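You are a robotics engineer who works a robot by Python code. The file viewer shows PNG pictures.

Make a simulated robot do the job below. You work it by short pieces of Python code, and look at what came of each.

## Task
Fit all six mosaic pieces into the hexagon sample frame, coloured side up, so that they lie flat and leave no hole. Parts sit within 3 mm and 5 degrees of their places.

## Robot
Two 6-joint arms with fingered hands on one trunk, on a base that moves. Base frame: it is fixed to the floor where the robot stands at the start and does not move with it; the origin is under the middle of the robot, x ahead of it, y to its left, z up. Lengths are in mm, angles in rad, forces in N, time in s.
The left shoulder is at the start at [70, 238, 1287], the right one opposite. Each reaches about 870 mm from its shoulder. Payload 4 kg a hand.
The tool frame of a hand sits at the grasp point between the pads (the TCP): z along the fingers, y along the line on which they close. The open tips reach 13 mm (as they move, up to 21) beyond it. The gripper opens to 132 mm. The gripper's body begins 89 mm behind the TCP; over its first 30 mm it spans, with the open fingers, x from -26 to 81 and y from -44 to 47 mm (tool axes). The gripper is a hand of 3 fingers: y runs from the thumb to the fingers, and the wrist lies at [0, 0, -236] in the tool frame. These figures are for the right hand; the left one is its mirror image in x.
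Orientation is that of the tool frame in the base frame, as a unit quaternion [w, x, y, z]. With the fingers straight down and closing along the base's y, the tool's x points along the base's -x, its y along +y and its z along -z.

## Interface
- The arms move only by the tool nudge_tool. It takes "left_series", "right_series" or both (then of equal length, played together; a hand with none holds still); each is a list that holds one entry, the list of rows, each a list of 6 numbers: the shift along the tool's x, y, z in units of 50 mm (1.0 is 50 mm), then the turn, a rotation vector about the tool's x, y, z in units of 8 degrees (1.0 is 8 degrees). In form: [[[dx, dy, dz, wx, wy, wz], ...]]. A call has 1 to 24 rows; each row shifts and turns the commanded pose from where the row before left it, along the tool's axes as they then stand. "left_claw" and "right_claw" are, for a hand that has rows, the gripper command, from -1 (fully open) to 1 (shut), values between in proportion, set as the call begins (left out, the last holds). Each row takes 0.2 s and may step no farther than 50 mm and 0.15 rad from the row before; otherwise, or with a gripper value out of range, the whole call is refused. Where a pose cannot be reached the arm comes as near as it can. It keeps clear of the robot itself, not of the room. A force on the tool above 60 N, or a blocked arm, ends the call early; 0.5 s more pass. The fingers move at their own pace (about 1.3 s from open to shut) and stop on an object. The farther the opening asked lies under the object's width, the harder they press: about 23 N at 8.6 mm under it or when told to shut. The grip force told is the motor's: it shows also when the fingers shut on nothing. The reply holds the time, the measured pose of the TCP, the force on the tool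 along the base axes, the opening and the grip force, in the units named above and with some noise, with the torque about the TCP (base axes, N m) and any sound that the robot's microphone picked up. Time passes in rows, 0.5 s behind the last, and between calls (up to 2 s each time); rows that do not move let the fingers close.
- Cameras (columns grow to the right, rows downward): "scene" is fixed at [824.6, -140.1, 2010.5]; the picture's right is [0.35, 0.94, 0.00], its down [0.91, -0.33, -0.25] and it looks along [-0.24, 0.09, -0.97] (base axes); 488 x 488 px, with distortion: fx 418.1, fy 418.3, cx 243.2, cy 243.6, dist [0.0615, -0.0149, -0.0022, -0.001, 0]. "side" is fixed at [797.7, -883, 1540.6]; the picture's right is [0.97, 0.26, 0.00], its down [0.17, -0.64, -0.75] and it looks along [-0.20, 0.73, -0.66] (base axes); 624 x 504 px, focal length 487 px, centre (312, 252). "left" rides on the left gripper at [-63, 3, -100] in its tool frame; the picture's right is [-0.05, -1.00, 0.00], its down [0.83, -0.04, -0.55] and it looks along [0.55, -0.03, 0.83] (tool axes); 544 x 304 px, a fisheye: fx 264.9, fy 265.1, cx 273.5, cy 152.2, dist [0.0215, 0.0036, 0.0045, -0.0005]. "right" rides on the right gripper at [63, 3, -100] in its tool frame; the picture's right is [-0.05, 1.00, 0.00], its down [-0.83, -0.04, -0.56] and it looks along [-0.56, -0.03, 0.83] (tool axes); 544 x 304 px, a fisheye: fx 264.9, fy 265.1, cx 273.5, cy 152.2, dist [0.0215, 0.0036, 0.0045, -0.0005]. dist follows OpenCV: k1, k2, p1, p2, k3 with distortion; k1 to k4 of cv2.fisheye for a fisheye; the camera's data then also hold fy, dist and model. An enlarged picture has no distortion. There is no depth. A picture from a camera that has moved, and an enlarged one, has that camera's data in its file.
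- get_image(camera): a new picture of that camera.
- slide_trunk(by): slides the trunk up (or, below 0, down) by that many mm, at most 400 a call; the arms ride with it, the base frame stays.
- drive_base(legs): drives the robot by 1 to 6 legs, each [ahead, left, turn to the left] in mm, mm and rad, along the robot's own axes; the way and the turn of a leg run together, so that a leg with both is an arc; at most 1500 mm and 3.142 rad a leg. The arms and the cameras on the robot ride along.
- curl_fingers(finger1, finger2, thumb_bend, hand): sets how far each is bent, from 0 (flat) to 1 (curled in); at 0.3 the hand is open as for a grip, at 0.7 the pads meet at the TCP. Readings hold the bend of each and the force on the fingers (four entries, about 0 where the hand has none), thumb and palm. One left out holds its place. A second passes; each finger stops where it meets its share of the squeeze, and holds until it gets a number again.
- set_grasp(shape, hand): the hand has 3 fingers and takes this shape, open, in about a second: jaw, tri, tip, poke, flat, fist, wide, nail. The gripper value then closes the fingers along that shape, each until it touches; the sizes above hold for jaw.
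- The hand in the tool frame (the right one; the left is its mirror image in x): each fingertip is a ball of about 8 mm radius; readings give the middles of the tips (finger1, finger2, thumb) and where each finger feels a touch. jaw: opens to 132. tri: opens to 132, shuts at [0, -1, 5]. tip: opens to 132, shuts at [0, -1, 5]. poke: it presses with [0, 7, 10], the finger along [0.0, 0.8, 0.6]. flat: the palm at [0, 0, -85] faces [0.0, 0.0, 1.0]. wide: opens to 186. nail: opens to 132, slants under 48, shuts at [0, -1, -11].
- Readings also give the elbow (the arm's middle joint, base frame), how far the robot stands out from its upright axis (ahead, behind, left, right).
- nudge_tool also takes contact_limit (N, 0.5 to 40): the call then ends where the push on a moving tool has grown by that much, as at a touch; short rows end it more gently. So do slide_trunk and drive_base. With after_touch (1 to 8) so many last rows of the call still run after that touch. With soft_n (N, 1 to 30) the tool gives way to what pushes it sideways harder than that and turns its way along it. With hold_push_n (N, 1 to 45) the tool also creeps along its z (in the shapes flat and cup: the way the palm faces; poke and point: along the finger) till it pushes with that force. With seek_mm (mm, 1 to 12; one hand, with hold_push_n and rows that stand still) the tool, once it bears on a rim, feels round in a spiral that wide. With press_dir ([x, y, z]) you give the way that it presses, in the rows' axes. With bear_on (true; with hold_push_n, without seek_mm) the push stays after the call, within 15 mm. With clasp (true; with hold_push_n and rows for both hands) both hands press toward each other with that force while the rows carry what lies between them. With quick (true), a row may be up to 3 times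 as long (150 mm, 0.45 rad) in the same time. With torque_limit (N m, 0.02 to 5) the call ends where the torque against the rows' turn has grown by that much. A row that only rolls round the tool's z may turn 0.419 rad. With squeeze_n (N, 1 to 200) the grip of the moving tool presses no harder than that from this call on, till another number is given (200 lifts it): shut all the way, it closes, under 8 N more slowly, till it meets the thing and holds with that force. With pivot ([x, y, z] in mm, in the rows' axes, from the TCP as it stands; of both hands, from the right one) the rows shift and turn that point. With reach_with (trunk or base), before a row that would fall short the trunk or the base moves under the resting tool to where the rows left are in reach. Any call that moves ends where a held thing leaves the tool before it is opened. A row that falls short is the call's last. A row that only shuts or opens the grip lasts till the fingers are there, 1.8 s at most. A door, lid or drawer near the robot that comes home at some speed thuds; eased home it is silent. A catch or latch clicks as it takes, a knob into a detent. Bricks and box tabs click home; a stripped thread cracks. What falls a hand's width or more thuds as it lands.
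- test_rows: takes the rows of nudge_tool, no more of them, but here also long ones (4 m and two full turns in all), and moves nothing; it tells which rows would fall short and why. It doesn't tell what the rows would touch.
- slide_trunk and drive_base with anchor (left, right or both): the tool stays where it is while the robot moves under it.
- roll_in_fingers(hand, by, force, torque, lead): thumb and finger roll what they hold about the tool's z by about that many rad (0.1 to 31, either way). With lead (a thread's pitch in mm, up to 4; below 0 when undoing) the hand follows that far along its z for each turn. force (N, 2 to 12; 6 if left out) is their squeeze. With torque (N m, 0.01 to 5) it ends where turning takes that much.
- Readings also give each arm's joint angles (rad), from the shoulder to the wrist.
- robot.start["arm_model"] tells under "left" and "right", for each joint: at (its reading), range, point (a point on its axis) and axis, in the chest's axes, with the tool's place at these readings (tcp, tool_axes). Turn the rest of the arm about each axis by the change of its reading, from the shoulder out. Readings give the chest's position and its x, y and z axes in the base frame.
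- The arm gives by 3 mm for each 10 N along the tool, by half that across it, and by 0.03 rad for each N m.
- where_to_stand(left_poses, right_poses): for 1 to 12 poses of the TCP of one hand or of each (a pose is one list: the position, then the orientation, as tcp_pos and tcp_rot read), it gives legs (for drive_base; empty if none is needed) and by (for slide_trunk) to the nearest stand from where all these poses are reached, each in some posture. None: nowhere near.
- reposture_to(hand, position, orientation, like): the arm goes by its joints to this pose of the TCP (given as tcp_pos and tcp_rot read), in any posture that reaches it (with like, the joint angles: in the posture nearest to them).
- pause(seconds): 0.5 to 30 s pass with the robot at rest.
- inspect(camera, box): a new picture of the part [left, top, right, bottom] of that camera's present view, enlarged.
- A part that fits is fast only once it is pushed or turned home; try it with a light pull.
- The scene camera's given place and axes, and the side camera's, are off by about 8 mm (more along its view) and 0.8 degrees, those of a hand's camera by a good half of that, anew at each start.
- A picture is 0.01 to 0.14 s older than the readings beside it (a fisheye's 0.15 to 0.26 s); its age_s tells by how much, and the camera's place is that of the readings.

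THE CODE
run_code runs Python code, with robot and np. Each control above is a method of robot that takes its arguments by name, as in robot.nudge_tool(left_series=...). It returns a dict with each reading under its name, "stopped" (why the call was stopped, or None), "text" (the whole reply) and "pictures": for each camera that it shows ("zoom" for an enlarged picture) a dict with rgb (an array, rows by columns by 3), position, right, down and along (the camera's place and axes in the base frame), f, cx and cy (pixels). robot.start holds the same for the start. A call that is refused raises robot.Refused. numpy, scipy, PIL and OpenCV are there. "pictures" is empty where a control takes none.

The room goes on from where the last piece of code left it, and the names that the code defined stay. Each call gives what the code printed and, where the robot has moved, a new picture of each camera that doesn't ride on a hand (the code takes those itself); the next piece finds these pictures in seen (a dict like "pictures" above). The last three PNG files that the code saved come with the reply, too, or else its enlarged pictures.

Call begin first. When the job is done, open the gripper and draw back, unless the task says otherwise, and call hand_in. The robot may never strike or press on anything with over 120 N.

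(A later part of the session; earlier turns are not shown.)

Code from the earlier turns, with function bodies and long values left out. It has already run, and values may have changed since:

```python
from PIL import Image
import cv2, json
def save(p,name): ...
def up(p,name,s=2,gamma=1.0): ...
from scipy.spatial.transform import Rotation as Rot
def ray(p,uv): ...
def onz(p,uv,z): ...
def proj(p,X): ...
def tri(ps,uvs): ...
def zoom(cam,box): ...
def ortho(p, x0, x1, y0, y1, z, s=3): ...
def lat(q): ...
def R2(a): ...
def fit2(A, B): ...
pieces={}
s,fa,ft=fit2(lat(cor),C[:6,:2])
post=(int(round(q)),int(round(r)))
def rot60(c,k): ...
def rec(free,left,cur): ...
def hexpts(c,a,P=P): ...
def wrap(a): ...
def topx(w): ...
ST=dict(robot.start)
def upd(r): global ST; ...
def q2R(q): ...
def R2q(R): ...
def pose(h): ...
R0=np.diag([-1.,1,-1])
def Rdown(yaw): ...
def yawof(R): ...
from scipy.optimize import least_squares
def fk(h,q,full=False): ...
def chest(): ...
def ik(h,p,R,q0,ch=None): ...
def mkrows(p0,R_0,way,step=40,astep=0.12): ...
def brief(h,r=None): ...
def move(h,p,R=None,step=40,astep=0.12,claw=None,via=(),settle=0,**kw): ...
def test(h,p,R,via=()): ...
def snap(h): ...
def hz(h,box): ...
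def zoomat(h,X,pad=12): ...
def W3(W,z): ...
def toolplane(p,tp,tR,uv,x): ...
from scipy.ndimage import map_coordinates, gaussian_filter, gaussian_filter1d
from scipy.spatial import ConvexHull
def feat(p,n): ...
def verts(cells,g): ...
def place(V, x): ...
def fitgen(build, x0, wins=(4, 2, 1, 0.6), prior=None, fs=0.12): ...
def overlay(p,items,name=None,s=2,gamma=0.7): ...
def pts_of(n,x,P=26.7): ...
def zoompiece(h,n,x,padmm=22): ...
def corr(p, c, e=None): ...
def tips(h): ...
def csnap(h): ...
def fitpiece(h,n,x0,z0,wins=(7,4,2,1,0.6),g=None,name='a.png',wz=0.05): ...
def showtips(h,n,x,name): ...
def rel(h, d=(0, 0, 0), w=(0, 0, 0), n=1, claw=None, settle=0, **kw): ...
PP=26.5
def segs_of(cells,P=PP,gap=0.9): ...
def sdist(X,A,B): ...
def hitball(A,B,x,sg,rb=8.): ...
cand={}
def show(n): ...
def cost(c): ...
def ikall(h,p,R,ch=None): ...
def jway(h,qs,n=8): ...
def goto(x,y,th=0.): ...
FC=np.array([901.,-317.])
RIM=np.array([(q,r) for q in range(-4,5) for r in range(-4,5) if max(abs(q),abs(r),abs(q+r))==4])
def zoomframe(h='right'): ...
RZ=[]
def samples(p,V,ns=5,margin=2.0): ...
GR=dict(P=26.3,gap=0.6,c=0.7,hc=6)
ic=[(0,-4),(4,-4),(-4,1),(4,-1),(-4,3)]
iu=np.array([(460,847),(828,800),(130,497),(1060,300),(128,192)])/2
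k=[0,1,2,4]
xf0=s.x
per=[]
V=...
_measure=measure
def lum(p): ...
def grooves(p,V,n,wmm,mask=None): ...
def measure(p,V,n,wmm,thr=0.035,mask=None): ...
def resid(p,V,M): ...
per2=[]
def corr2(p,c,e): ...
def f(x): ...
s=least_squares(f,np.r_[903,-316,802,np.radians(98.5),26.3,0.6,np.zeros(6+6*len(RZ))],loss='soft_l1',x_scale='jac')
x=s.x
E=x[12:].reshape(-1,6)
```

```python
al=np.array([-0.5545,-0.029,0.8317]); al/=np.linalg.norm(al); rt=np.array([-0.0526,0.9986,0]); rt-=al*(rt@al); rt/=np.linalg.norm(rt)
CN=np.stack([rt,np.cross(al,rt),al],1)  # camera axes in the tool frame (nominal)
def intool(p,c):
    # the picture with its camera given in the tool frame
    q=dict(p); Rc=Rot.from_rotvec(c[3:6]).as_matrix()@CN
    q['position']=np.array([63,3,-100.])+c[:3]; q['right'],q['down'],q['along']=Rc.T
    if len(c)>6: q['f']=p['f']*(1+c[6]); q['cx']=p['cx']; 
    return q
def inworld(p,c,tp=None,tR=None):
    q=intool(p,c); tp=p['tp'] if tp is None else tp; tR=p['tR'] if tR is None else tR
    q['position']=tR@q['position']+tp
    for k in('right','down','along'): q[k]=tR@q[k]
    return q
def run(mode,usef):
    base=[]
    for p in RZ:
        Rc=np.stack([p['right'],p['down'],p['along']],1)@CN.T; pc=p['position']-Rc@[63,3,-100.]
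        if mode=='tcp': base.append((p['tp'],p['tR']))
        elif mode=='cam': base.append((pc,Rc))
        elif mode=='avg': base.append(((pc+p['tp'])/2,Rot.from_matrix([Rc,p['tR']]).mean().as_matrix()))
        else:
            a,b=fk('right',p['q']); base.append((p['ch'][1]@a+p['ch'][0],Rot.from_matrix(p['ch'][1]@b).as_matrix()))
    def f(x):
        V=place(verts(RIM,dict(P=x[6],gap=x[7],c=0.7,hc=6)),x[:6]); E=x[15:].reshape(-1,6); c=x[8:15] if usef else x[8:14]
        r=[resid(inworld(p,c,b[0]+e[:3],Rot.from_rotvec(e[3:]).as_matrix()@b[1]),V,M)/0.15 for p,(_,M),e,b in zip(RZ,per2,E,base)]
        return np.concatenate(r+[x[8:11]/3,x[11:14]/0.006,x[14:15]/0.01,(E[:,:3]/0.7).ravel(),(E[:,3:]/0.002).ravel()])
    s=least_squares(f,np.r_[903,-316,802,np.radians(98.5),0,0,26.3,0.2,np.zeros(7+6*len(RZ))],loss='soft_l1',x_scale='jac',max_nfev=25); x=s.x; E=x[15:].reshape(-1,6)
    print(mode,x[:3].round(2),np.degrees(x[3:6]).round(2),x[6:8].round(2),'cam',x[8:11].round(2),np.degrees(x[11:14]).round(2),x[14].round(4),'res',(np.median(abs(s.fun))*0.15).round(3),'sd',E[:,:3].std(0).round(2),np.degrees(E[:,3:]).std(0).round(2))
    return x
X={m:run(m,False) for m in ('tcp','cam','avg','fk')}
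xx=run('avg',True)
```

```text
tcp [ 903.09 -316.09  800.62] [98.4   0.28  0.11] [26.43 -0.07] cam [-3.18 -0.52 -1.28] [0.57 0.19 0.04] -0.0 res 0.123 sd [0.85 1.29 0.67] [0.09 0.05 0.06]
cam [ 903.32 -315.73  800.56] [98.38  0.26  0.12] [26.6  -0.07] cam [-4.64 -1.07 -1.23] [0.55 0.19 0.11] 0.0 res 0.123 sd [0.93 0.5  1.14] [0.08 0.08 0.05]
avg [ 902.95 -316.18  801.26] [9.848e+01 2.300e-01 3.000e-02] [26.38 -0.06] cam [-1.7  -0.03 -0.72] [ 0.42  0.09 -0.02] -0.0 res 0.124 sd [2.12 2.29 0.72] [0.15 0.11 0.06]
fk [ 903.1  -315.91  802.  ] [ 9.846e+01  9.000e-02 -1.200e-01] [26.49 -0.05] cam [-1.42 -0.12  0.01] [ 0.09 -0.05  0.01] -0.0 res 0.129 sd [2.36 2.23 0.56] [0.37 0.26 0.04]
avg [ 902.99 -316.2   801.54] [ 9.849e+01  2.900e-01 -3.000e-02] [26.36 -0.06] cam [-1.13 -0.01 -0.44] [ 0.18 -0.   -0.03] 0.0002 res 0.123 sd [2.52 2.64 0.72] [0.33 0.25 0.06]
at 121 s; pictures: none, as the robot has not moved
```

```python
GR=dict(P=26.3,gap=0.0,c=0.7,hc=6)
def xR(x):
    R=Rot.from_euler('z',x[3]).as_matrix()
    return Rot.from_rotvec([x[4],x[5],0]).as_matrix()@R if len(x)>4 else R
obs=[]
for p,(x0,_) in zip(RZ,per2):
    x,s,Ms=fitgen(lambda x:[(p,place(verts(RIM,GR),x),'rim')],x0[:6],wins=(1.0,0.5))
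    Rc=np.stack([p['right'],p['down'],p['along']],1)
    obs.append((xR(x).T@(p['position']-x[:3]),xR(x).T@Rc))  # camera in frame coords
def he(mode):
    base=[]
    for p in RZ:
        Rc=np.stack([p['right'],p['down'],p['along']],1)@CN.T; pc=p['position']-Rc@[63,3,-100.]
        if mode=='tcp': base.append((p['tp'],p['tR']))
        elif mode=='cam': base.append((pc,Rc))
        elif mode=='avg': base.append(((pc+p['tp'])/2,Rot.from_matrix([Rc,p['tR']]).mean().as_matrix()))
        else:
            a,b=fk('right',p['q']); base.append((p['ch'][1]@a+p['ch'][0],Rot.from_matrix(p['ch'][1]@b).as_matrix()))
    def f(x):
        r=[]
        for (t,R),(bp,bR) in zip(obs,base):
            cw=xR(x[:6])@t*x[6]+x[:3]; Rw=xR(x[:6])@R
            r+=[(cw-(bp+bR@([63,3,-100.]+x[7:10])))/0.7,Rot.from_matrix(Rw@(bR@Rot.from_rotvec(x[10:13]).as_matrix()@CN).T).as_rotvec()/0.002]
        return np.concatenate(r+[x[7:10]/3,x[10:13]/0.01])
    s=least_squares(f,np.r_[903,-316,802,1.72,0,0,1,np.zeros(6)],x_scale='jac'); x=s.x; E=s.fun[:-6].reshape(-1,6)
    print(mode,x[:3].round(2),np.degrees(x[3:6]).round(2),(x[6]*26.3).round(2),'cam',x[7:10].round(2),np.degrees(x[10:13]).round(2),'sd',(E[:,:3].std(0)*0.7).round(2),np.degrees(E[:,3:]*0.002).std(0).round(2))
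    return x
X={m:he(m) for m in ('tcp','cam','avg','fk')}
```

```text
tcp [ 903.48 -316.21  801.76] [9.84e+01 2.50e-01 8.00e-02] 26.07 cam [-5.19 -0.73  0.02] [0.54 0.19 0.02] sd [0.68 0.8  0.44] [0.09 0.05 0.06]
cam [ 903.2  -316.23  801.48] [9.839e+01 2.700e-01 9.000e-02] 26.28 cam [-5.18 -1.12  0.02] [0.51 0.19 0.08] sd [0.91 0.62 1.08] [0.08 0.08 0.05]
avg [ 903.34 -316.22  801.64] [9.84e+01 2.60e-01 8.00e-02] 26.18 cam [-5.19 -0.92 -0.01] [0.52 0.19 0.05] sd [0.65 0.65 0.65] [0.07 0.05 0.05]
fk [ 902.72 -315.36  803.74] [98.35  0.17 -0.11] 26.2 cam [-5.69 -0.41 -0.04] [0.53 0.18 0.1 ] sd [0.46 0.53 0.46] [0.09 0.09 0.04]
at 121 s; pictures: none, as the robot has not moved
```

```python
CR=np.r_[-5.3,-0.75,0,np.radians([0.53,0.19,0.05])]
p=RZ[2]; x=per2[2][0][:6]; V=place(verts(RIM,GR),x); uv=(proj(p,V)+.5)*2-.5
for top,bot in [((914,234),(904,236)),((978,360),(968,356)),((538,799),(537,786)),((728,772),(727,758)),((218,243),(231,242))]:
    idx=np.array([i for i in range(len(V)) if 6<=i%18<12]); i=idx[np.linalg.norm(uv[idx]-top,axis=1).argmin()]
    hs=np.arange(0,12,.1); u=(proj(p,V[i]-np.outer(hs,[0,0,1]))+.5)*2-.5; k=np.linalg.norm(u-bot,axis=1).argmin(); print(hs[k]+0.7,u[k].round(0))
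def pc_frame(i):
    q=dict(RZ[i]); t,R=obs[i]; q['position']=t; q['right'],q['down'],q['along']=R.T; return q
def bright(p):
    a=p['rgb'].astype(float).min(2)>215; a=cv2.morphologyEx(a.astype(np.uint8),cv2.MORPH_OPEN,np.ones((5,5)))
    n,l,st,ce=cv2.connectedComponentsWithStats(a); 
    return ce[1:]
pp=np.r_[lat([post])[0]*26.3,8]; ps=[];us=[]
for i in range(10):
    q=pc_frame(i); ce=bright(q); u=proj(q,pp)[0]; 
    if len(ce): ps.append(q); us.append(ce[np.linalg.norm(ce-u,axis=1).argmin()])
print(tri(ps,us),pp)
r=move('right',[880,-330,900],Rdown(np.radians(-200)))
r=move('right',[780,-340,900],Rdown(np.radians(-30)),via=[([850,-330,900],Rdown(np.radians(-110)))]); brief('right')
```

```text
3.7 [904. 235.]
3.9000000000000004 [967. 358.]
5.7 [536. 786.]
5.4 [724. 759.]
6.500000000000001 [231. 244.]
(array([-40.4952129 , -23.41319336,   5.04833659]), [np.float64(0.2330774531936126), np.float64(0.4612398071693129), np.float64(0.22107768965421462), np.float64(1.5851800604377575), np.float64(0.10574663766510849), np.float64(0.17593598623387371), np.float64(0.32298523465239287), np.float64(0.522065659948443), np.float64(0.5424821036129335), np.float64(0.3988102903605169)]) [-39.45       -22.77646812   8.        ]
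right [ 780.6 -340.9  899.3] yaw -30.0 tilt [0.06 0.22] F [-1.1, 1.0, -0.1] w 131.9 g 0.1 q [-0.34  0.67  0.    2.07  0.63 -1.63 -0.75] stop None
at 128 s; pictures: scene, side
```

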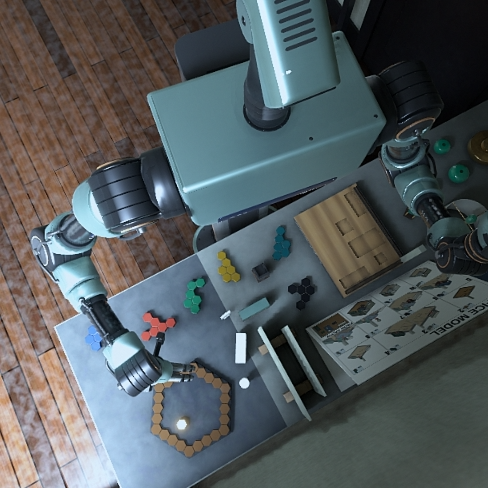

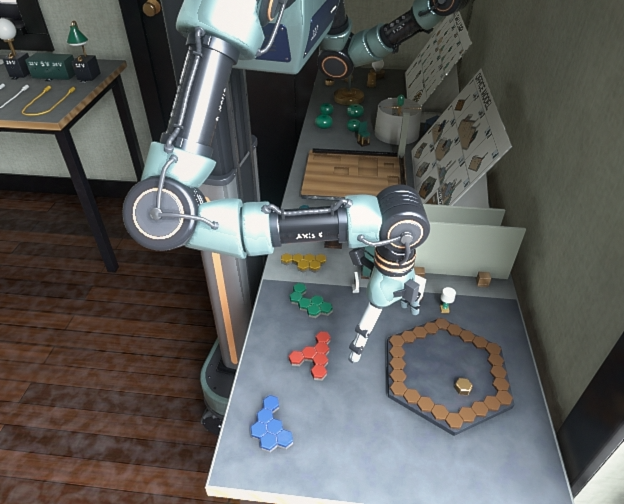

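```python
P=26.1; GEO=dict(P=P,gap=0.9,c=0.8,hc=6.5); GR=dict(P=P,gap=0.0,c=0.7,hc=5.5)
def pick_c(n,th,off):
    c=min([c for c in cand[n] if c['th']==th],key=lambda c:abs(c['off']-off)); return dict(n=n,th=np.radians(th),mid=c['mid']*P/PP,span=c['span']*P/PP,balls=c['balls']*P/PP)
def Vp(G,n=None):
    return verts(pieces[n or G['n']]['goal'],GEO)-np.r_[G['mid'],0]
def Vr(G): return verts(RIM,GR)-np.r_[G['mid'],0]
def wsnap():
    p=snap('right'); p['tp'],p['tR']=pose('right'); return inworld(p,CR)
def wzoomV(V,pad=8,lim=(0,544)):
    p=wsnap(); uv=proj(p,V); lo=np.maximum(uv.min(0)-pad,[lim[0],0]); hi=np.minimum(uv.max(0)+pad,[lim[1],304])
    return hz('right',[lo[0],lo[1],hi[0],hi[1]])
def coarse(G,x0,rng=45,arng=12,p=None):
    n=G['n']; p=p or wsnap(); f=feat(p,n); R=rng+75
    xs=np.arange(-R,R+1.); XX,YY=np.meshgrid(xs,xs); uv=proj(p,np.c_[XX.ravel()+x0[0],YY.ravel()+x0[1],np.full(XX.size,x0[2]-2)])
    ins=((uv[:,0]>0)&(uv[:,0]<543)&(uv[:,1]>0)&(uv[:,1]<303)).reshape(XX.shape)
    o=map_coordinates(f,[uv[:,1],uv[:,0]],order=1,mode='nearest').reshape(XX.shape); o=np.where(ins,o-np.median(o[ins]),0).astype(np.float32)
    best=None
    for da in np.radians(np.arange(-arng,arng+.1,2)):
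        T=np.zeros((151,151),np.uint8); V=place(Vp(G),[75,75,0,x0[3]+da]).reshape(-1,18,3)
        for v in V: cv2.fillPoly(T,[np.round(v[6:12,:2]*16).astype(np.int32)],1,shift=4)
        D=cv2.dilate(T,np.ones((11,11))); K=T/T.sum()-(D-T)/(D-T).sum()
        m=cv2.matchTemplate(o,K.astype(np.float32),cv2.TM_CCORR); _,v,_,l=cv2.minMaxLoc(m)
        if best is None or v>best[0]: best=(v,np.array([x0[0]+l[0]-rng,x0[1]+l[1]-rng,x0[2],x0[3]+da]))
    return best[1]
def table_guess(G,z=796):
    d=pieces[G['n']]; s_,a,t=fit2(lat(d['goal'])*P-G['mid'],d['W']); return np.array([t[0],t[1],z,a])
def locate(G,x0,name='a.png',do_coarse=True):
    if do_coarse: x0=coarse(G,x0)
    V=Vp(G); z=wzoomV(place(V,x0[:4])); feat(z,G['n']); lum(z); z=inworld(z,CR)
    x,s,Ms=fitgen(lambda x:[(z,place(V,x),G['n'])],x0[:4],wins=(4,2,1,0.6),prior=lambda x:np.array([(x[2]-x0[2])*0.03]))
    print(G['n'],x[:3].round(2),np.degrees(x[3]).round(2),'res',np.median(abs(s.fun)).round(3),len(s.fun))
    if name: overlay(z,[(place(V,x),Ms[0],(255,255,0))],name,1.5)
    return x,z
def claw_for(w): return float(np.clip(1-w/66,-1,1))
G=pick_c('green',120,11); x0=table_guess(G); print(x0,np.degrees(x0[3]+G['th']),G['span'])
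goto(280,120)
yaw=x0[3]+G['th']; r=move('right',[x0[0]-20*np.cos(yaw),x0[1]-20*np.sin(yaw),875],Rdown(yaw),claw=claw_for(56),settle=4); brief('right')
xg,zg=locate(G,x0); up(snap('right'),'b.png',2,0.8)
```

```text
[ 632.00814591 -222.65004742  796.           -2.6190244 ] -30.05904466440314 55.15471698113208
base [283.6, 117.3, -0.01] None
right [ 614.1 -212.   874.4] yaw -30.1 tilt [0.03 0.11] F [0.5, -0.7, -0.1] w 58.4 g 4.2 q [-0.28  0.44  0.    2.01  0.43 -1.69 -0.87] stop None
green [ 624.62 -219.52  795.86] -150.83 res 0.061 136
at 132 s; pictures: scene, side, a.png, b.png
```

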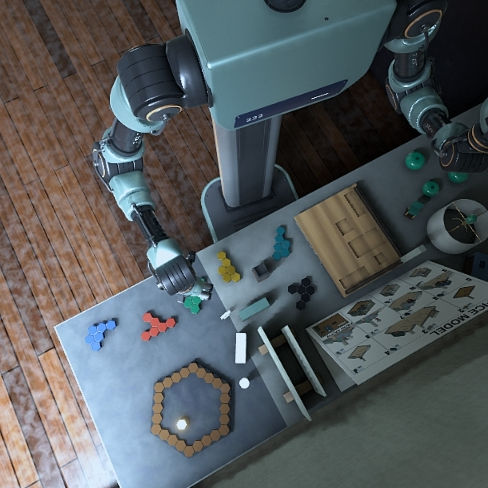

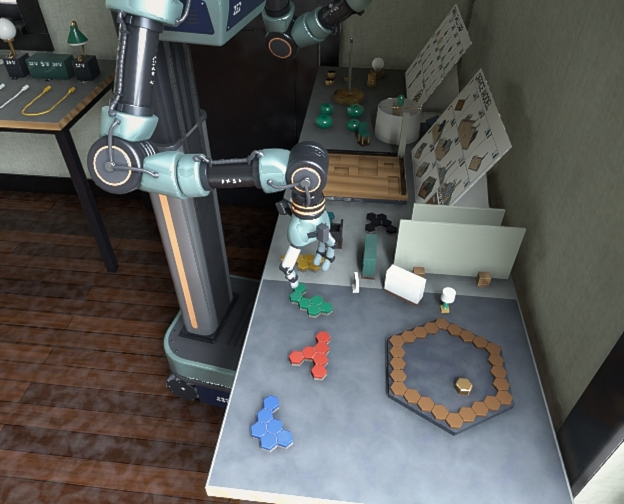

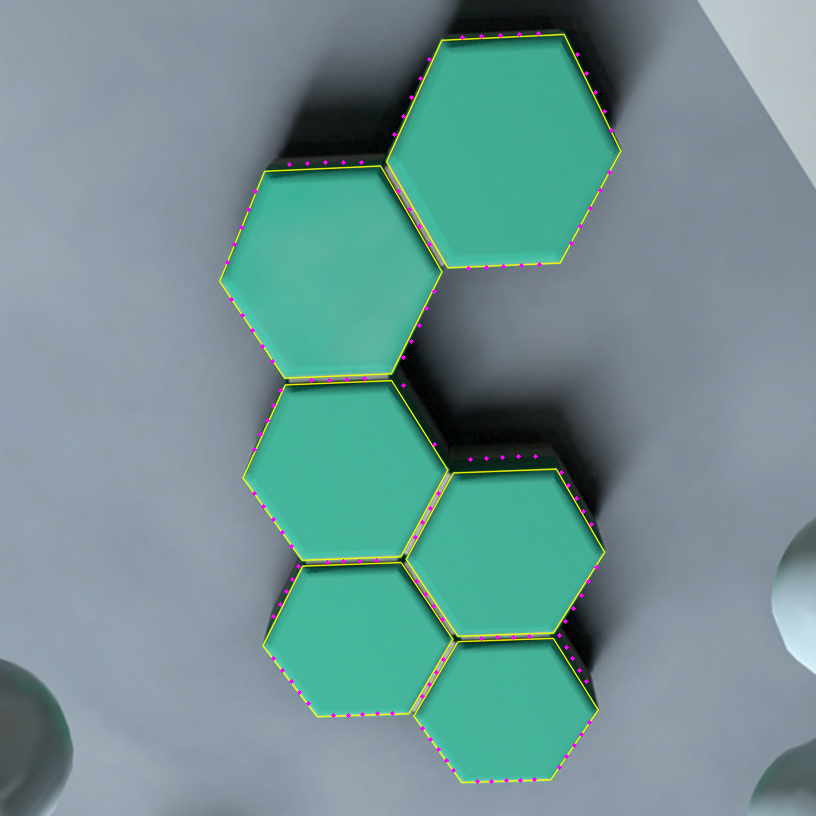

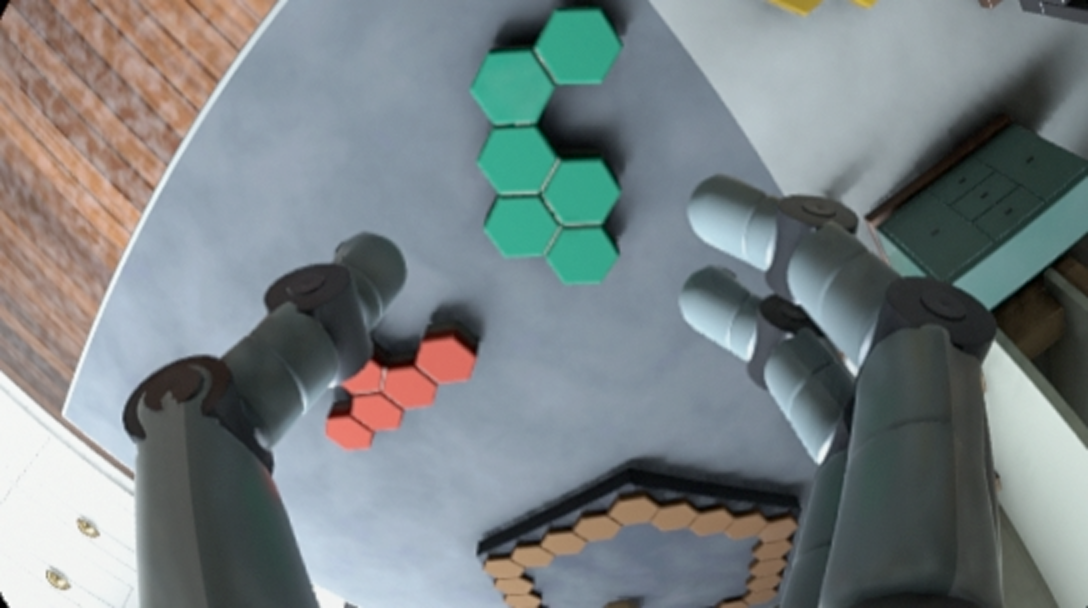

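```python
def approach(G,x,z=826):
    yaw=x[3]+G['th']; r=move('right',[x[0],x[1],z],Rdown(yaw),step=20,settle=3); brief('right')
    x2,zz=locate(G,x); print('shift',(x2-x)[:3].round(1),np.degrees(x2[3]-x[3]).round(1)); return x2,zz
def descend(G,x):
    yaw=x[3]+G['th']
    r=move('right',[x[0],x[1],803],Rdown(yaw),step=8,contact_limit=3)
    if not r['stopped']: r=rel('right',(0,0,15),n=13,contact_limit=2.5)
    brief('right'); print(r['right_fingertips'],r['right_finger forces']); return r
def showU(name,items=()):
    p=snap('right'); up(p,name,2,0.8)
xg2,zg2=approach(G,xg)
if np.linalg.norm((xg2-xg)[:2])<4:
    descend(G,xg2); xg3,zg3=locate(G,xg2,do_coarse=False); showU('b.png')
```

```text
right [ 625.7 -219.2  825.5] yaw -30.6 tilt [-0.16  0.28] F [-0.3, -0.5, -0.6] w 54.9 g 0.0 q [-0.24  0.37  0.    1.83  0.37 -1.57 -0.95] stop None
green [ 626.34 -218.97  795.41] -150.86 res 0.057 125
shift [ 1.7  0.6 -0.5] -0.0
STOPPED stopped in row 9 (right hand): the force on the tool changed by as much as was asked; the commanded pose now l
right [ 626.5 -220.1  794.9] yaw -31.2 tilt [ 0.24 -0.42] F [0.5, -0.3, 0.5] w 55.3 g 0.1 q [-0.23  0.33  0.    1.73  0.31 -1.49 -0.98] stop stopped in row 9 (right hand): the force on the tool changed by as much as was asked; the commanded pose now lies on the row's line, as far along as the tool got
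[[11.5, 36.1, 5.2], [-12.1, 34.8, 5.3], [0.3, -37.0, 3.5]] [0.0, 0.0, 0.0, 0.0, 0.1, 0.0]
green [ 626.37 -219.73  796.12] -150.98 res 0.065 125
at 137 s; pictures: scene, side, a.png, b.png
```

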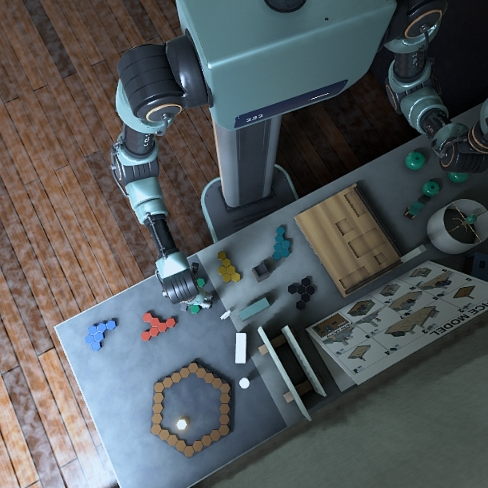

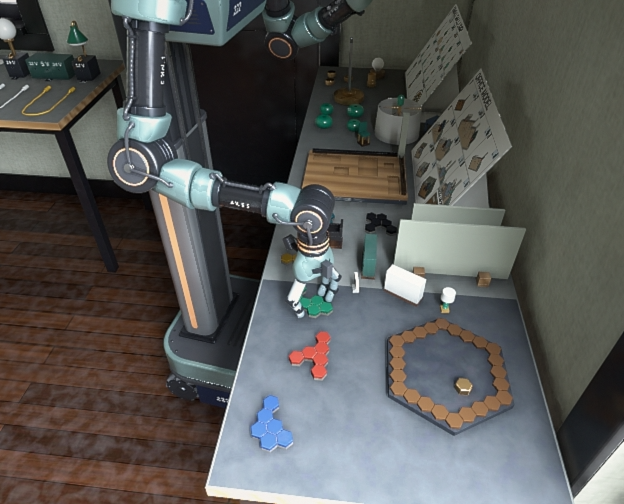

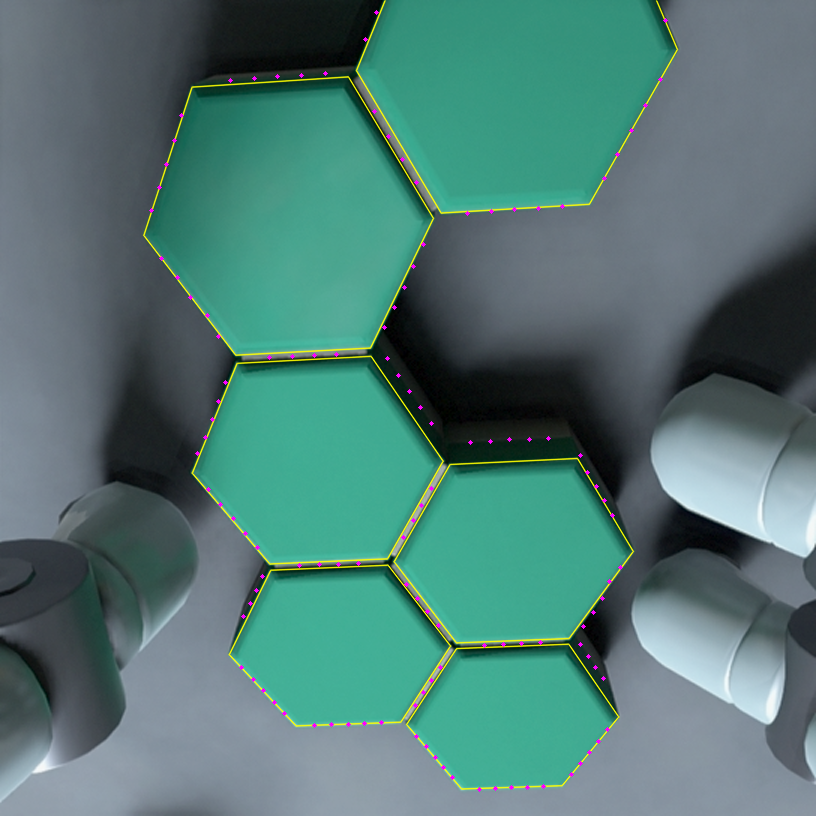

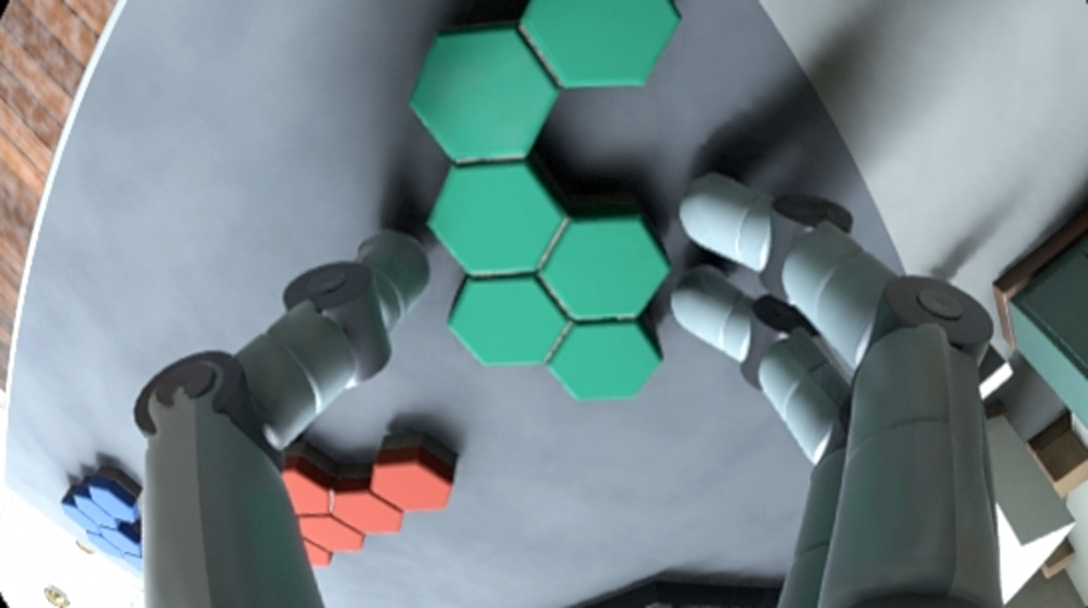

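```python
def inU(p):
    return inworld(p,CR,np.zeros(3),R0)
def usnap():
    return inU(snap('right'))
def uzoom(V,pad=8,lim=(0,544)):
    p=usnap(); V=V[(V-p['position'])@p['along']>20]; uv=proj(p,V); lo=np.maximum(uv.min(0)-pad,[lim[0],0]); hi=np.minimum(uv.max(0)+pad,[lim[1],304])
    return hz('right',[lo[0],lo[1],hi[0],hi[1]])
def fingermask(q):
    m=np.zeros(q['rgb'].shape[:2],np.uint8)
    for t in np.array(ST['right_fingertips']):
        sg=np.sign(t[1]); 
        for s_ in np.linspace(0,1,25):
            c=t+np.array([0,sg*min(s_*45,24),-s_*70]); c=R0@c; d=(c-q['position'])@q['along']
            if d<15: continue
            rr=9.5+4*min(1,s_*4); ring=np.array([c+rr*(np.cos(a)*q['right']+np.sin(a)*q['down'])*1.1 for a in np.linspace(0,6.28,12)])
            cv2.fillConvexPoly(m,np.clip(proj(q,ring),-5000,5000).astype(np.int32),1)
    return m>0
def cellmask(q,V,grow=1.5,T=13):
    m=np.zeros(q['rgb'].shape[:2],np.uint8)
    for v in V.reshape(-1,18,3):
        dn=v[12]-v[6]; dn/=np.linalg.norm(dn); c=v[6:12].mean(0); top=c+(v[6:12]-c)*(1+grow/13)
        pts=np.vstack([top-dn*0.8,top+dn*(T-0.8)])
        if ((pts-q['position'])@q['along']).min()<10: continue
        cv2.fillConvexPoly(m,cv2.convexHull(np.clip(proj(q,pts),-5000,5000).astype(np.int32)),1)
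    return m>0
def inhand(G,x0=None,name='a.png',wins=(4,2,1,0.6,0.4)):
    V=Vp(G); x0=np.array([0,0,-0.8,-G['th'],0,0]) if x0 is None else x0
    z=uzoom(place(V,x0)); feat(z,G['n']); lum(z); q=inU(z); q['mask']=fingermask(q)
    x,s,Ms=fitgen(lambda x:[(q,place(V,x),G['n'])],x0,wins=wins,prior=lambda x:x[4:6]*2)
    print('in hand',x[:3].round(2),np.degrees([wrap(x[3]+G['th']),x[4],x[5]]).round(2),'res',np.median(abs(s.fun)).round(3),len(s.fun))
    if name: overlay(q,[(place(V,x),Ms[0],(255,255,0))],name,1.5)
    return x
def grip(G,rise=2.0,sq=12):
    rel('right',(0,0,-rise),settle=1)
    inhand(G,name=None)
    r=rel('right',claw=1,n=8,squeeze_n=sq); brief('right'); print(r['right_fingertips'],r['right_finger forces'])
    xh=inhand(G,name=None)
    r=rel('right',(0,0,-24),n=4,settle=3); brief('right'); print(r['right_fingertips'],r['right_finger forces'],r['right_mean force'])
    return inhand(G,xh)
xh=grip(G); showU('b.png')
```

```text
in hand [-0.21  0.39  1.44] [0.3  0.71 0.53] res 0.05 123
right [ 626.1 -220.1  795.9] yaw -31.2 tilt [ 0.24 -0.42] F [0.0, 0.1, -0.1] w 36.3 g 8.1 q [-0.23  0.33  0.    1.73  0.31 -1.49 -0.98] stop None
[[12.3, 26.4, 5.0], [-12.4, 26.9, 5.5], [-0.1, -25.8, 3.8]] [3.6, 3.7, 0.1, 0.0, 7.0, 0.1]
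in hand [-0.26  0.25  0.52] [-0.64  0.3   0.45] res 0.037 102
right [ 626.3 -218.8  821.1] yaw -31.2 tilt [ 0.24 -0.42] F [-0.3, 0.0, -0.1] w 36.1 g 12.5 q [-0.24  0.36  0.    1.81  0.34 -1.56 -0.95] stop None
[[12.3, 26.4, 5.0], [-12.2, 26.0, 5.0], [-0.1, -25.8, 3.8]] [5.3, 5.2, 0.0, 0.0, 10.0, 0.1] [0.28, 0.25, -0.79]
in hand [-0.29  0.16  0.57] [-0.84 -0.    0.13] res 0.052 102
at 141 s; pictures: scene, side, a.png, b.png
```

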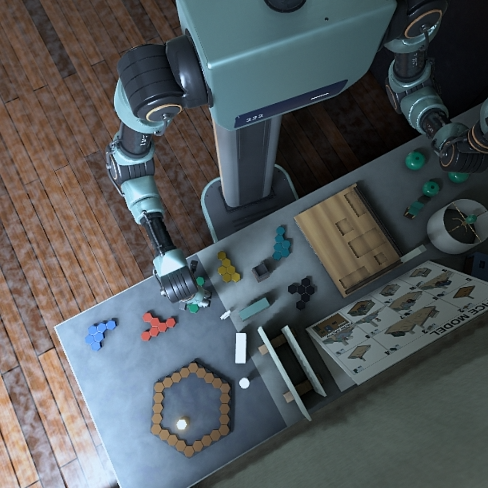

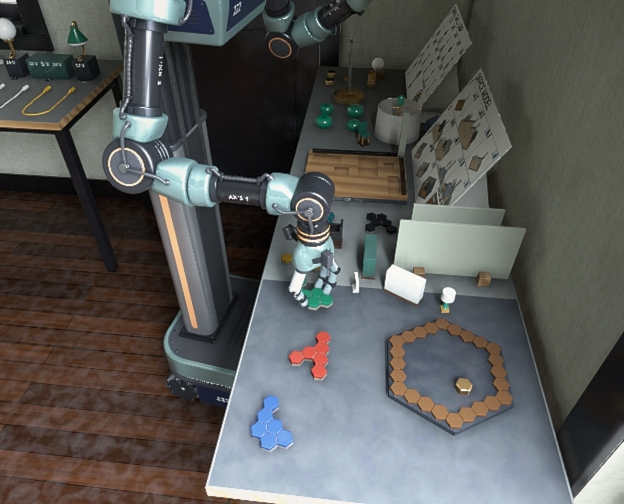

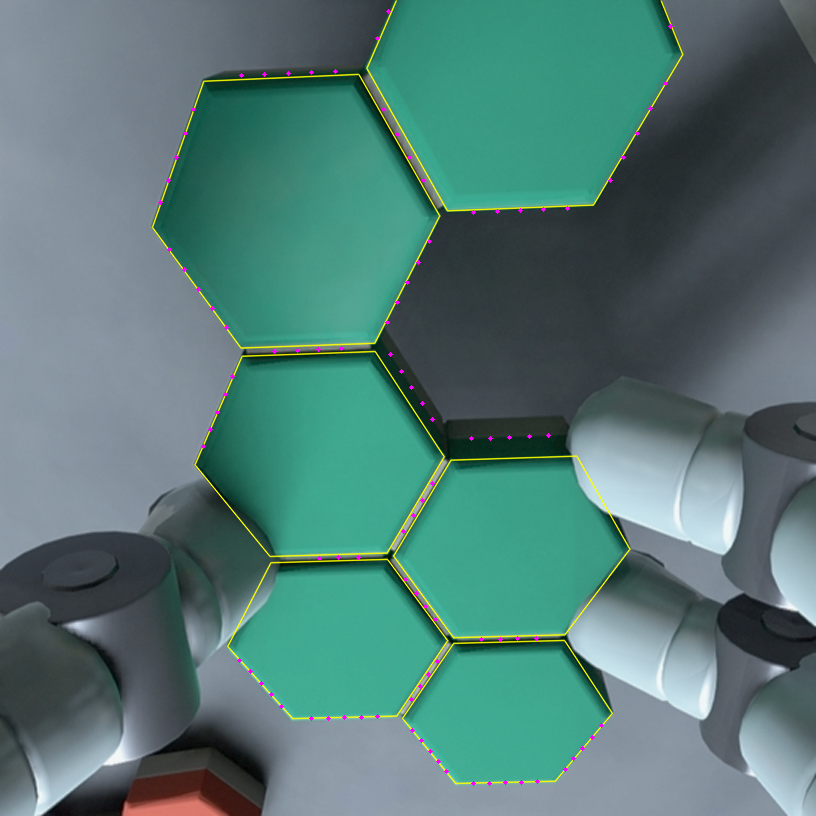

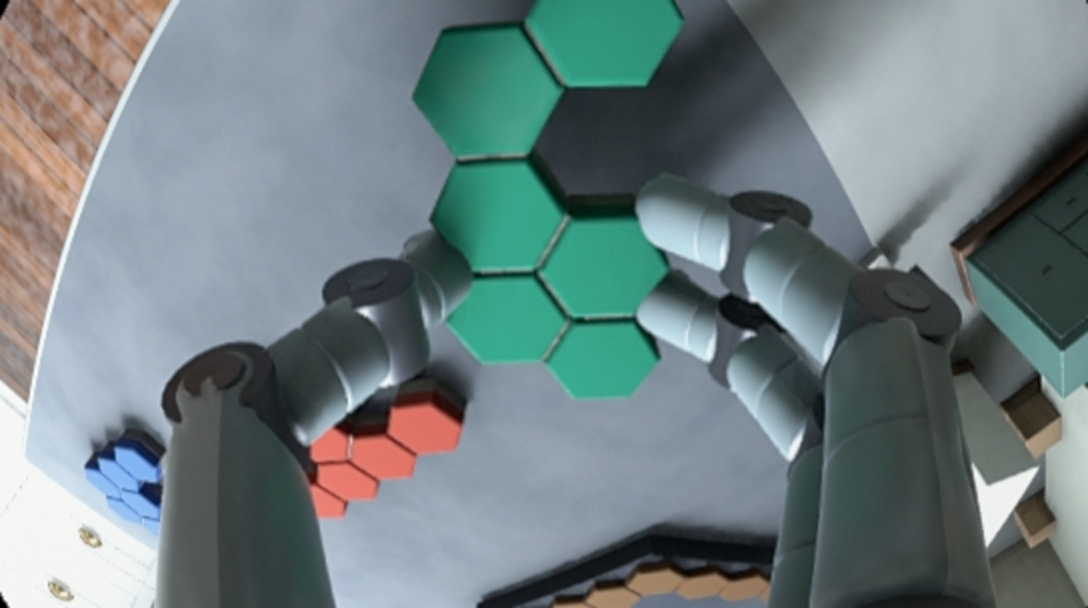

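```python
XF=np.r_[903.4,-316.2,801.7,np.radians(98.4)]
placed={}
def goal_pose(G,xh,dz):
    c=place(np.r_[G['mid'],0][None],XF)[0]; yaw=XF[3]-xh[3]; R=Rdown(yaw)
    off=Rot.from_euler('z',yaw).as_matrix()@xh[:3]
    return c-off+[0,0,dz],R
def w2U(X,Rw):
    tp,tR=pose('right'); A=R0@tR.T; t=A@(X-tp); R=A@Rw
    yaw=np.arctan2(R[1,0]-R[0,1],R[0,0]+R[1,1]); rv=Rot.from_matrix(R@Rot.from_euler('z',-yaw).as_matrix()).as_rotvec()
    return np.r_[t,yaw,rv[:2]]
def seeframe(G,xh=None,x0=None,name='b.png',wins=(6,4,2,1,0.6,0.4)):
    if x0 is None: x0=w2U(place(np.r_[G['mid'],0][None],XF)[0],Rot.from_euler('z',XF[3]).as_matrix())
    V=Vr(G); qs=[]
    for box in ([40,0,344,304],[200,0,504,304]):
        z=hz('right',box); feat(z,'rim'); lum(z); q=inU(z); q['mask']=fingermask(q)
        if xh is not None: q['mask']|=cellmask(q,place(Vp(G),xh))
        for m in placed: q['mask']|=cellmask(q,place(Vp(G,m)+[0,0,7.2],x0),grow=2.0)
        qs.append(q)
    def vis(q):
        c=place(V,x0).reshape(-1,18,3); d=(c[:,0]-q['position'])@q['along']; u=proj(q,c[:,:6].mean(1))
        return np.repeat((d>35)&(u>-120).all(1)&(u<664).all(1),18)
    ks=[vis(q) for q in qs]
    x,s,Ms=fitgen(lambda x:[(q,place(V[k],x),'rim') for q,k in zip(qs,ks) if k.sum()>36],x0,wins=wins,prior=lambda x:(x[4:6]-x0[4:6])*20)
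    print('frame  ',x[:3].round(2),np.degrees([wrap(x[3]+G['th']),x[4],x[5]]).round(2),'res',np.median(abs(s.fun)).round(3),len(s.fun),'vs guess',(x-x0)[:3].round(1))
    if name:
        ims=[overlay(q,[(place(V[k],x),M,(255,255,0))],None,1.3) for q,k,M in zip(qs,ks,Ms)]; Image.fromarray(np.hstack(ims)).save(name)
    return x
def err(xh,xf):
    # piece relative to its place, in the frame's plane; U axes
    n=xR(xf)[:,2]; d=xh[:3]-xf[:3]; h=d@n; e=d-h*n
    tilt=np.cross(xR(xh)[:,2],n)
    print('  offset',e[:2].round(2),'turn',np.degrees(wrap(xh[3]-xf[3])).round(2),'top over rim',h.round(2),'tilt',np.degrees(tilt[:2]).round(2))
    return e,wrap(xh[3]-xf[3]),h,tilt
r=move('right',[626,-230,880],None,step=20)
goto(456,22)
p,R=goal_pose(G,xh,50); print(p,np.degrees(yawof(R)))
r=move('right',[850,-300,880],R,step=20,astep=0.1)
r=move('right',p,R,step=15,settle=3); brief('right')
xh=inhand(G,xh); xf=seeframe(G,xh); err(xh,xf)
```

```text
base [453.5, 26.6, -0.004] None
[ 868.3154007  -272.33603541  851.13457766] -140.7551069532396
right [ 866.4 -273.1  850.7] yaw -140.6 tilt [ 0.08 -0.22] F [0.0, -0.2, -0.1] w 36.1 g 11.9 q [-0.02  0.19  0.    1.73  0.19 -1.71  0.91] stop None
in hand [-0.47  0.26  0.67] [-0.93 -0.46 -0.16] res 0.037 101
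frame   [ -2.01  -0.3  -48.22] [-1.08 -0.44  0.29] res 0.161 271 vs guess [ 0.3 -0.9  0.8]
  offset [1.29 0.17] turn 0.16 top over rim 48.9 tilt [0.02 0.46]
at 151 s; pictures: scene, side, a.png, b.png
```

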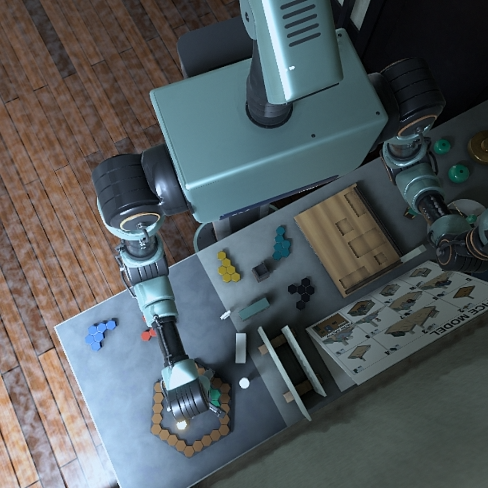

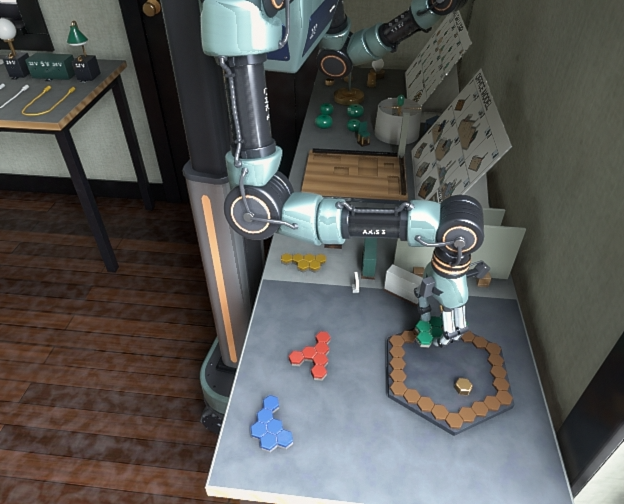

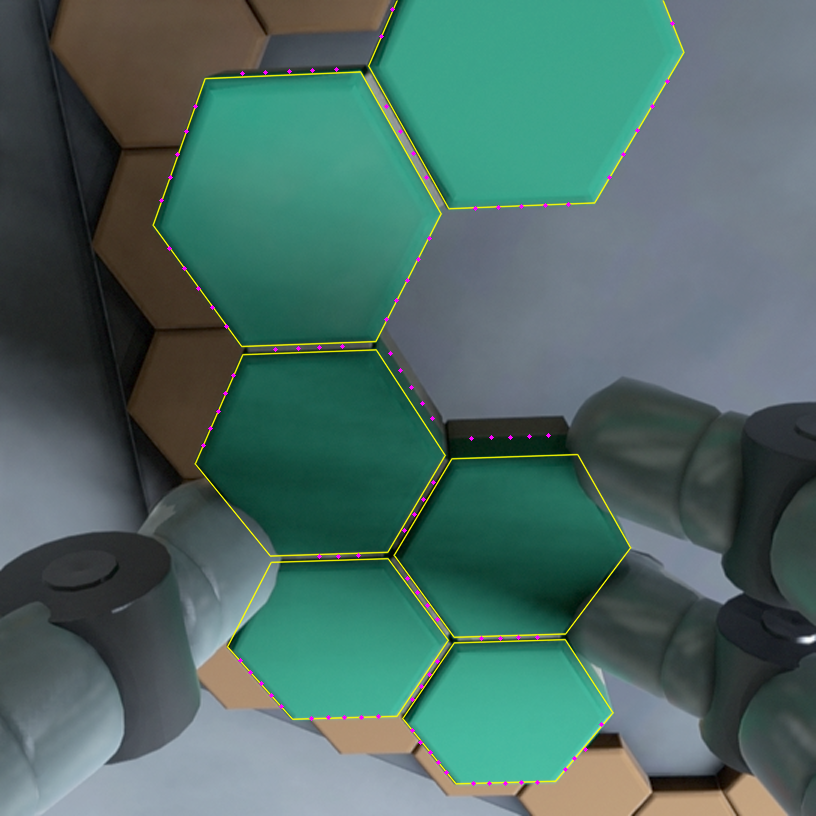

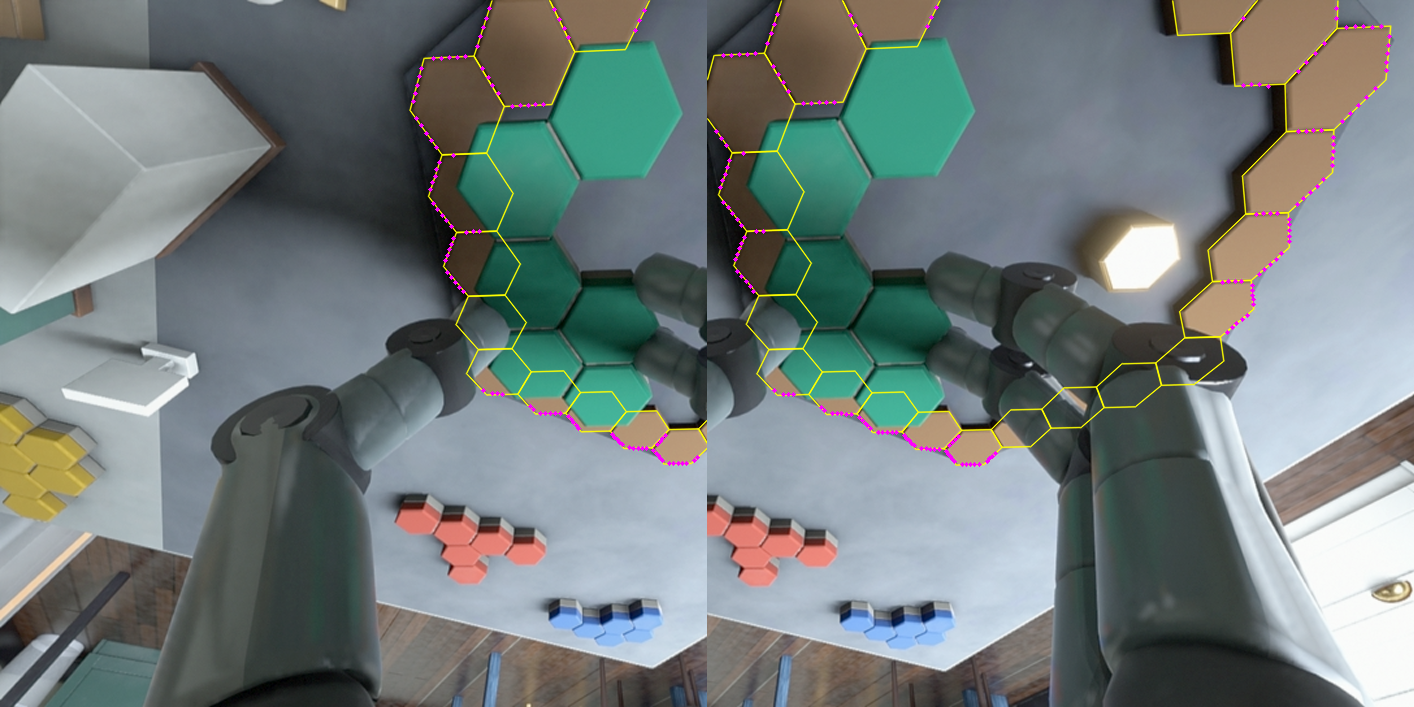

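```python
def stepU(d,w=(0,0,0),n=1,settle=3,**kw):
    return rel('right',R0@np.array(d,float),R0@np.array(w,float),n=n,settle=settle,**kw)
def servo(G,xh,xf,htarget,bias=(0,0),tiltfix=True,name='b.png',**kw):
    e,da,h,tilt=err(xh,xf); n=xR(xf)[:,2]
    d=-e+np.r_[bias,0]+n*(htarget-h); w=np.r_[tilt[:2]*(0.7 if tiltfix else 0),-da]
    r=stepU(d,w,n=max(1,int(np.linalg.norm(d)//8)+1),**kw)
    x0=xf.copy(); x0[:3]=Rot.from_rotvec(-w).apply(xf[:3]-d); x0[3]-=w[2]; x0[4:6]-=w[:2]
    if r['stopped']: x0=None
    xh=inhand(G,xh,name=None,wins=(1.5,0.6,0.4)); xf=seeframe(G,xh,x0,name=name,wins=(3,2,1,0.6,0.4)); err(xh,xf); print('  F',r.get('right_mean force'))
    return xh,xf
xh,xf=servo(G,xh,xf,24)
xh,xf=servo(G,xh,xf,16)
up(hz('right',[160,0,380,220]),'a.png',1.8,0.8)
up(zoom('side',[385,295,475,370]),'c.png',1.5,0.8)
```

```text
offset [1.29 0.17] turn 0.16 top over rim 48.9 tilt [0.02 0.46]
in hand [-0.61  0.25  0.99] [-0.93 -0.81  0.21] res 0.074 97
frame   [ -0.15   1.29 -23.06] [-1.08 -0.27 -0.11] res 0.14 267 vs guess [0.3 1.2 0.3]
  offset [-0.41 -1.15] turn 0.15 top over rim 24.04 tilt [ 0.54 -0.32]
  F [-0.17, -0.43, -0.67]
  offset [-0.41 -1.15] turn 0.15 top over rim 24.04 tilt [ 0.54 -0.32]
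in hand [-0.59  0.23  1.01] [-0.94 -0.65  0.14] res 0.073 102
frame   [ -0.19  -0.67 -14.52] [-0.58 -0.75  0.21] res 0.139 249 vs guess [ 0.5 -0.7  0.5]
  offset [-0.46  0.69] turn -0.36 top over rim 15.54 tilt [-0.1   0.07]
  F [-0.13, 0.19, -0.94]
at 153 s; pictures: scene, side, b.png, a.png, c.png
```

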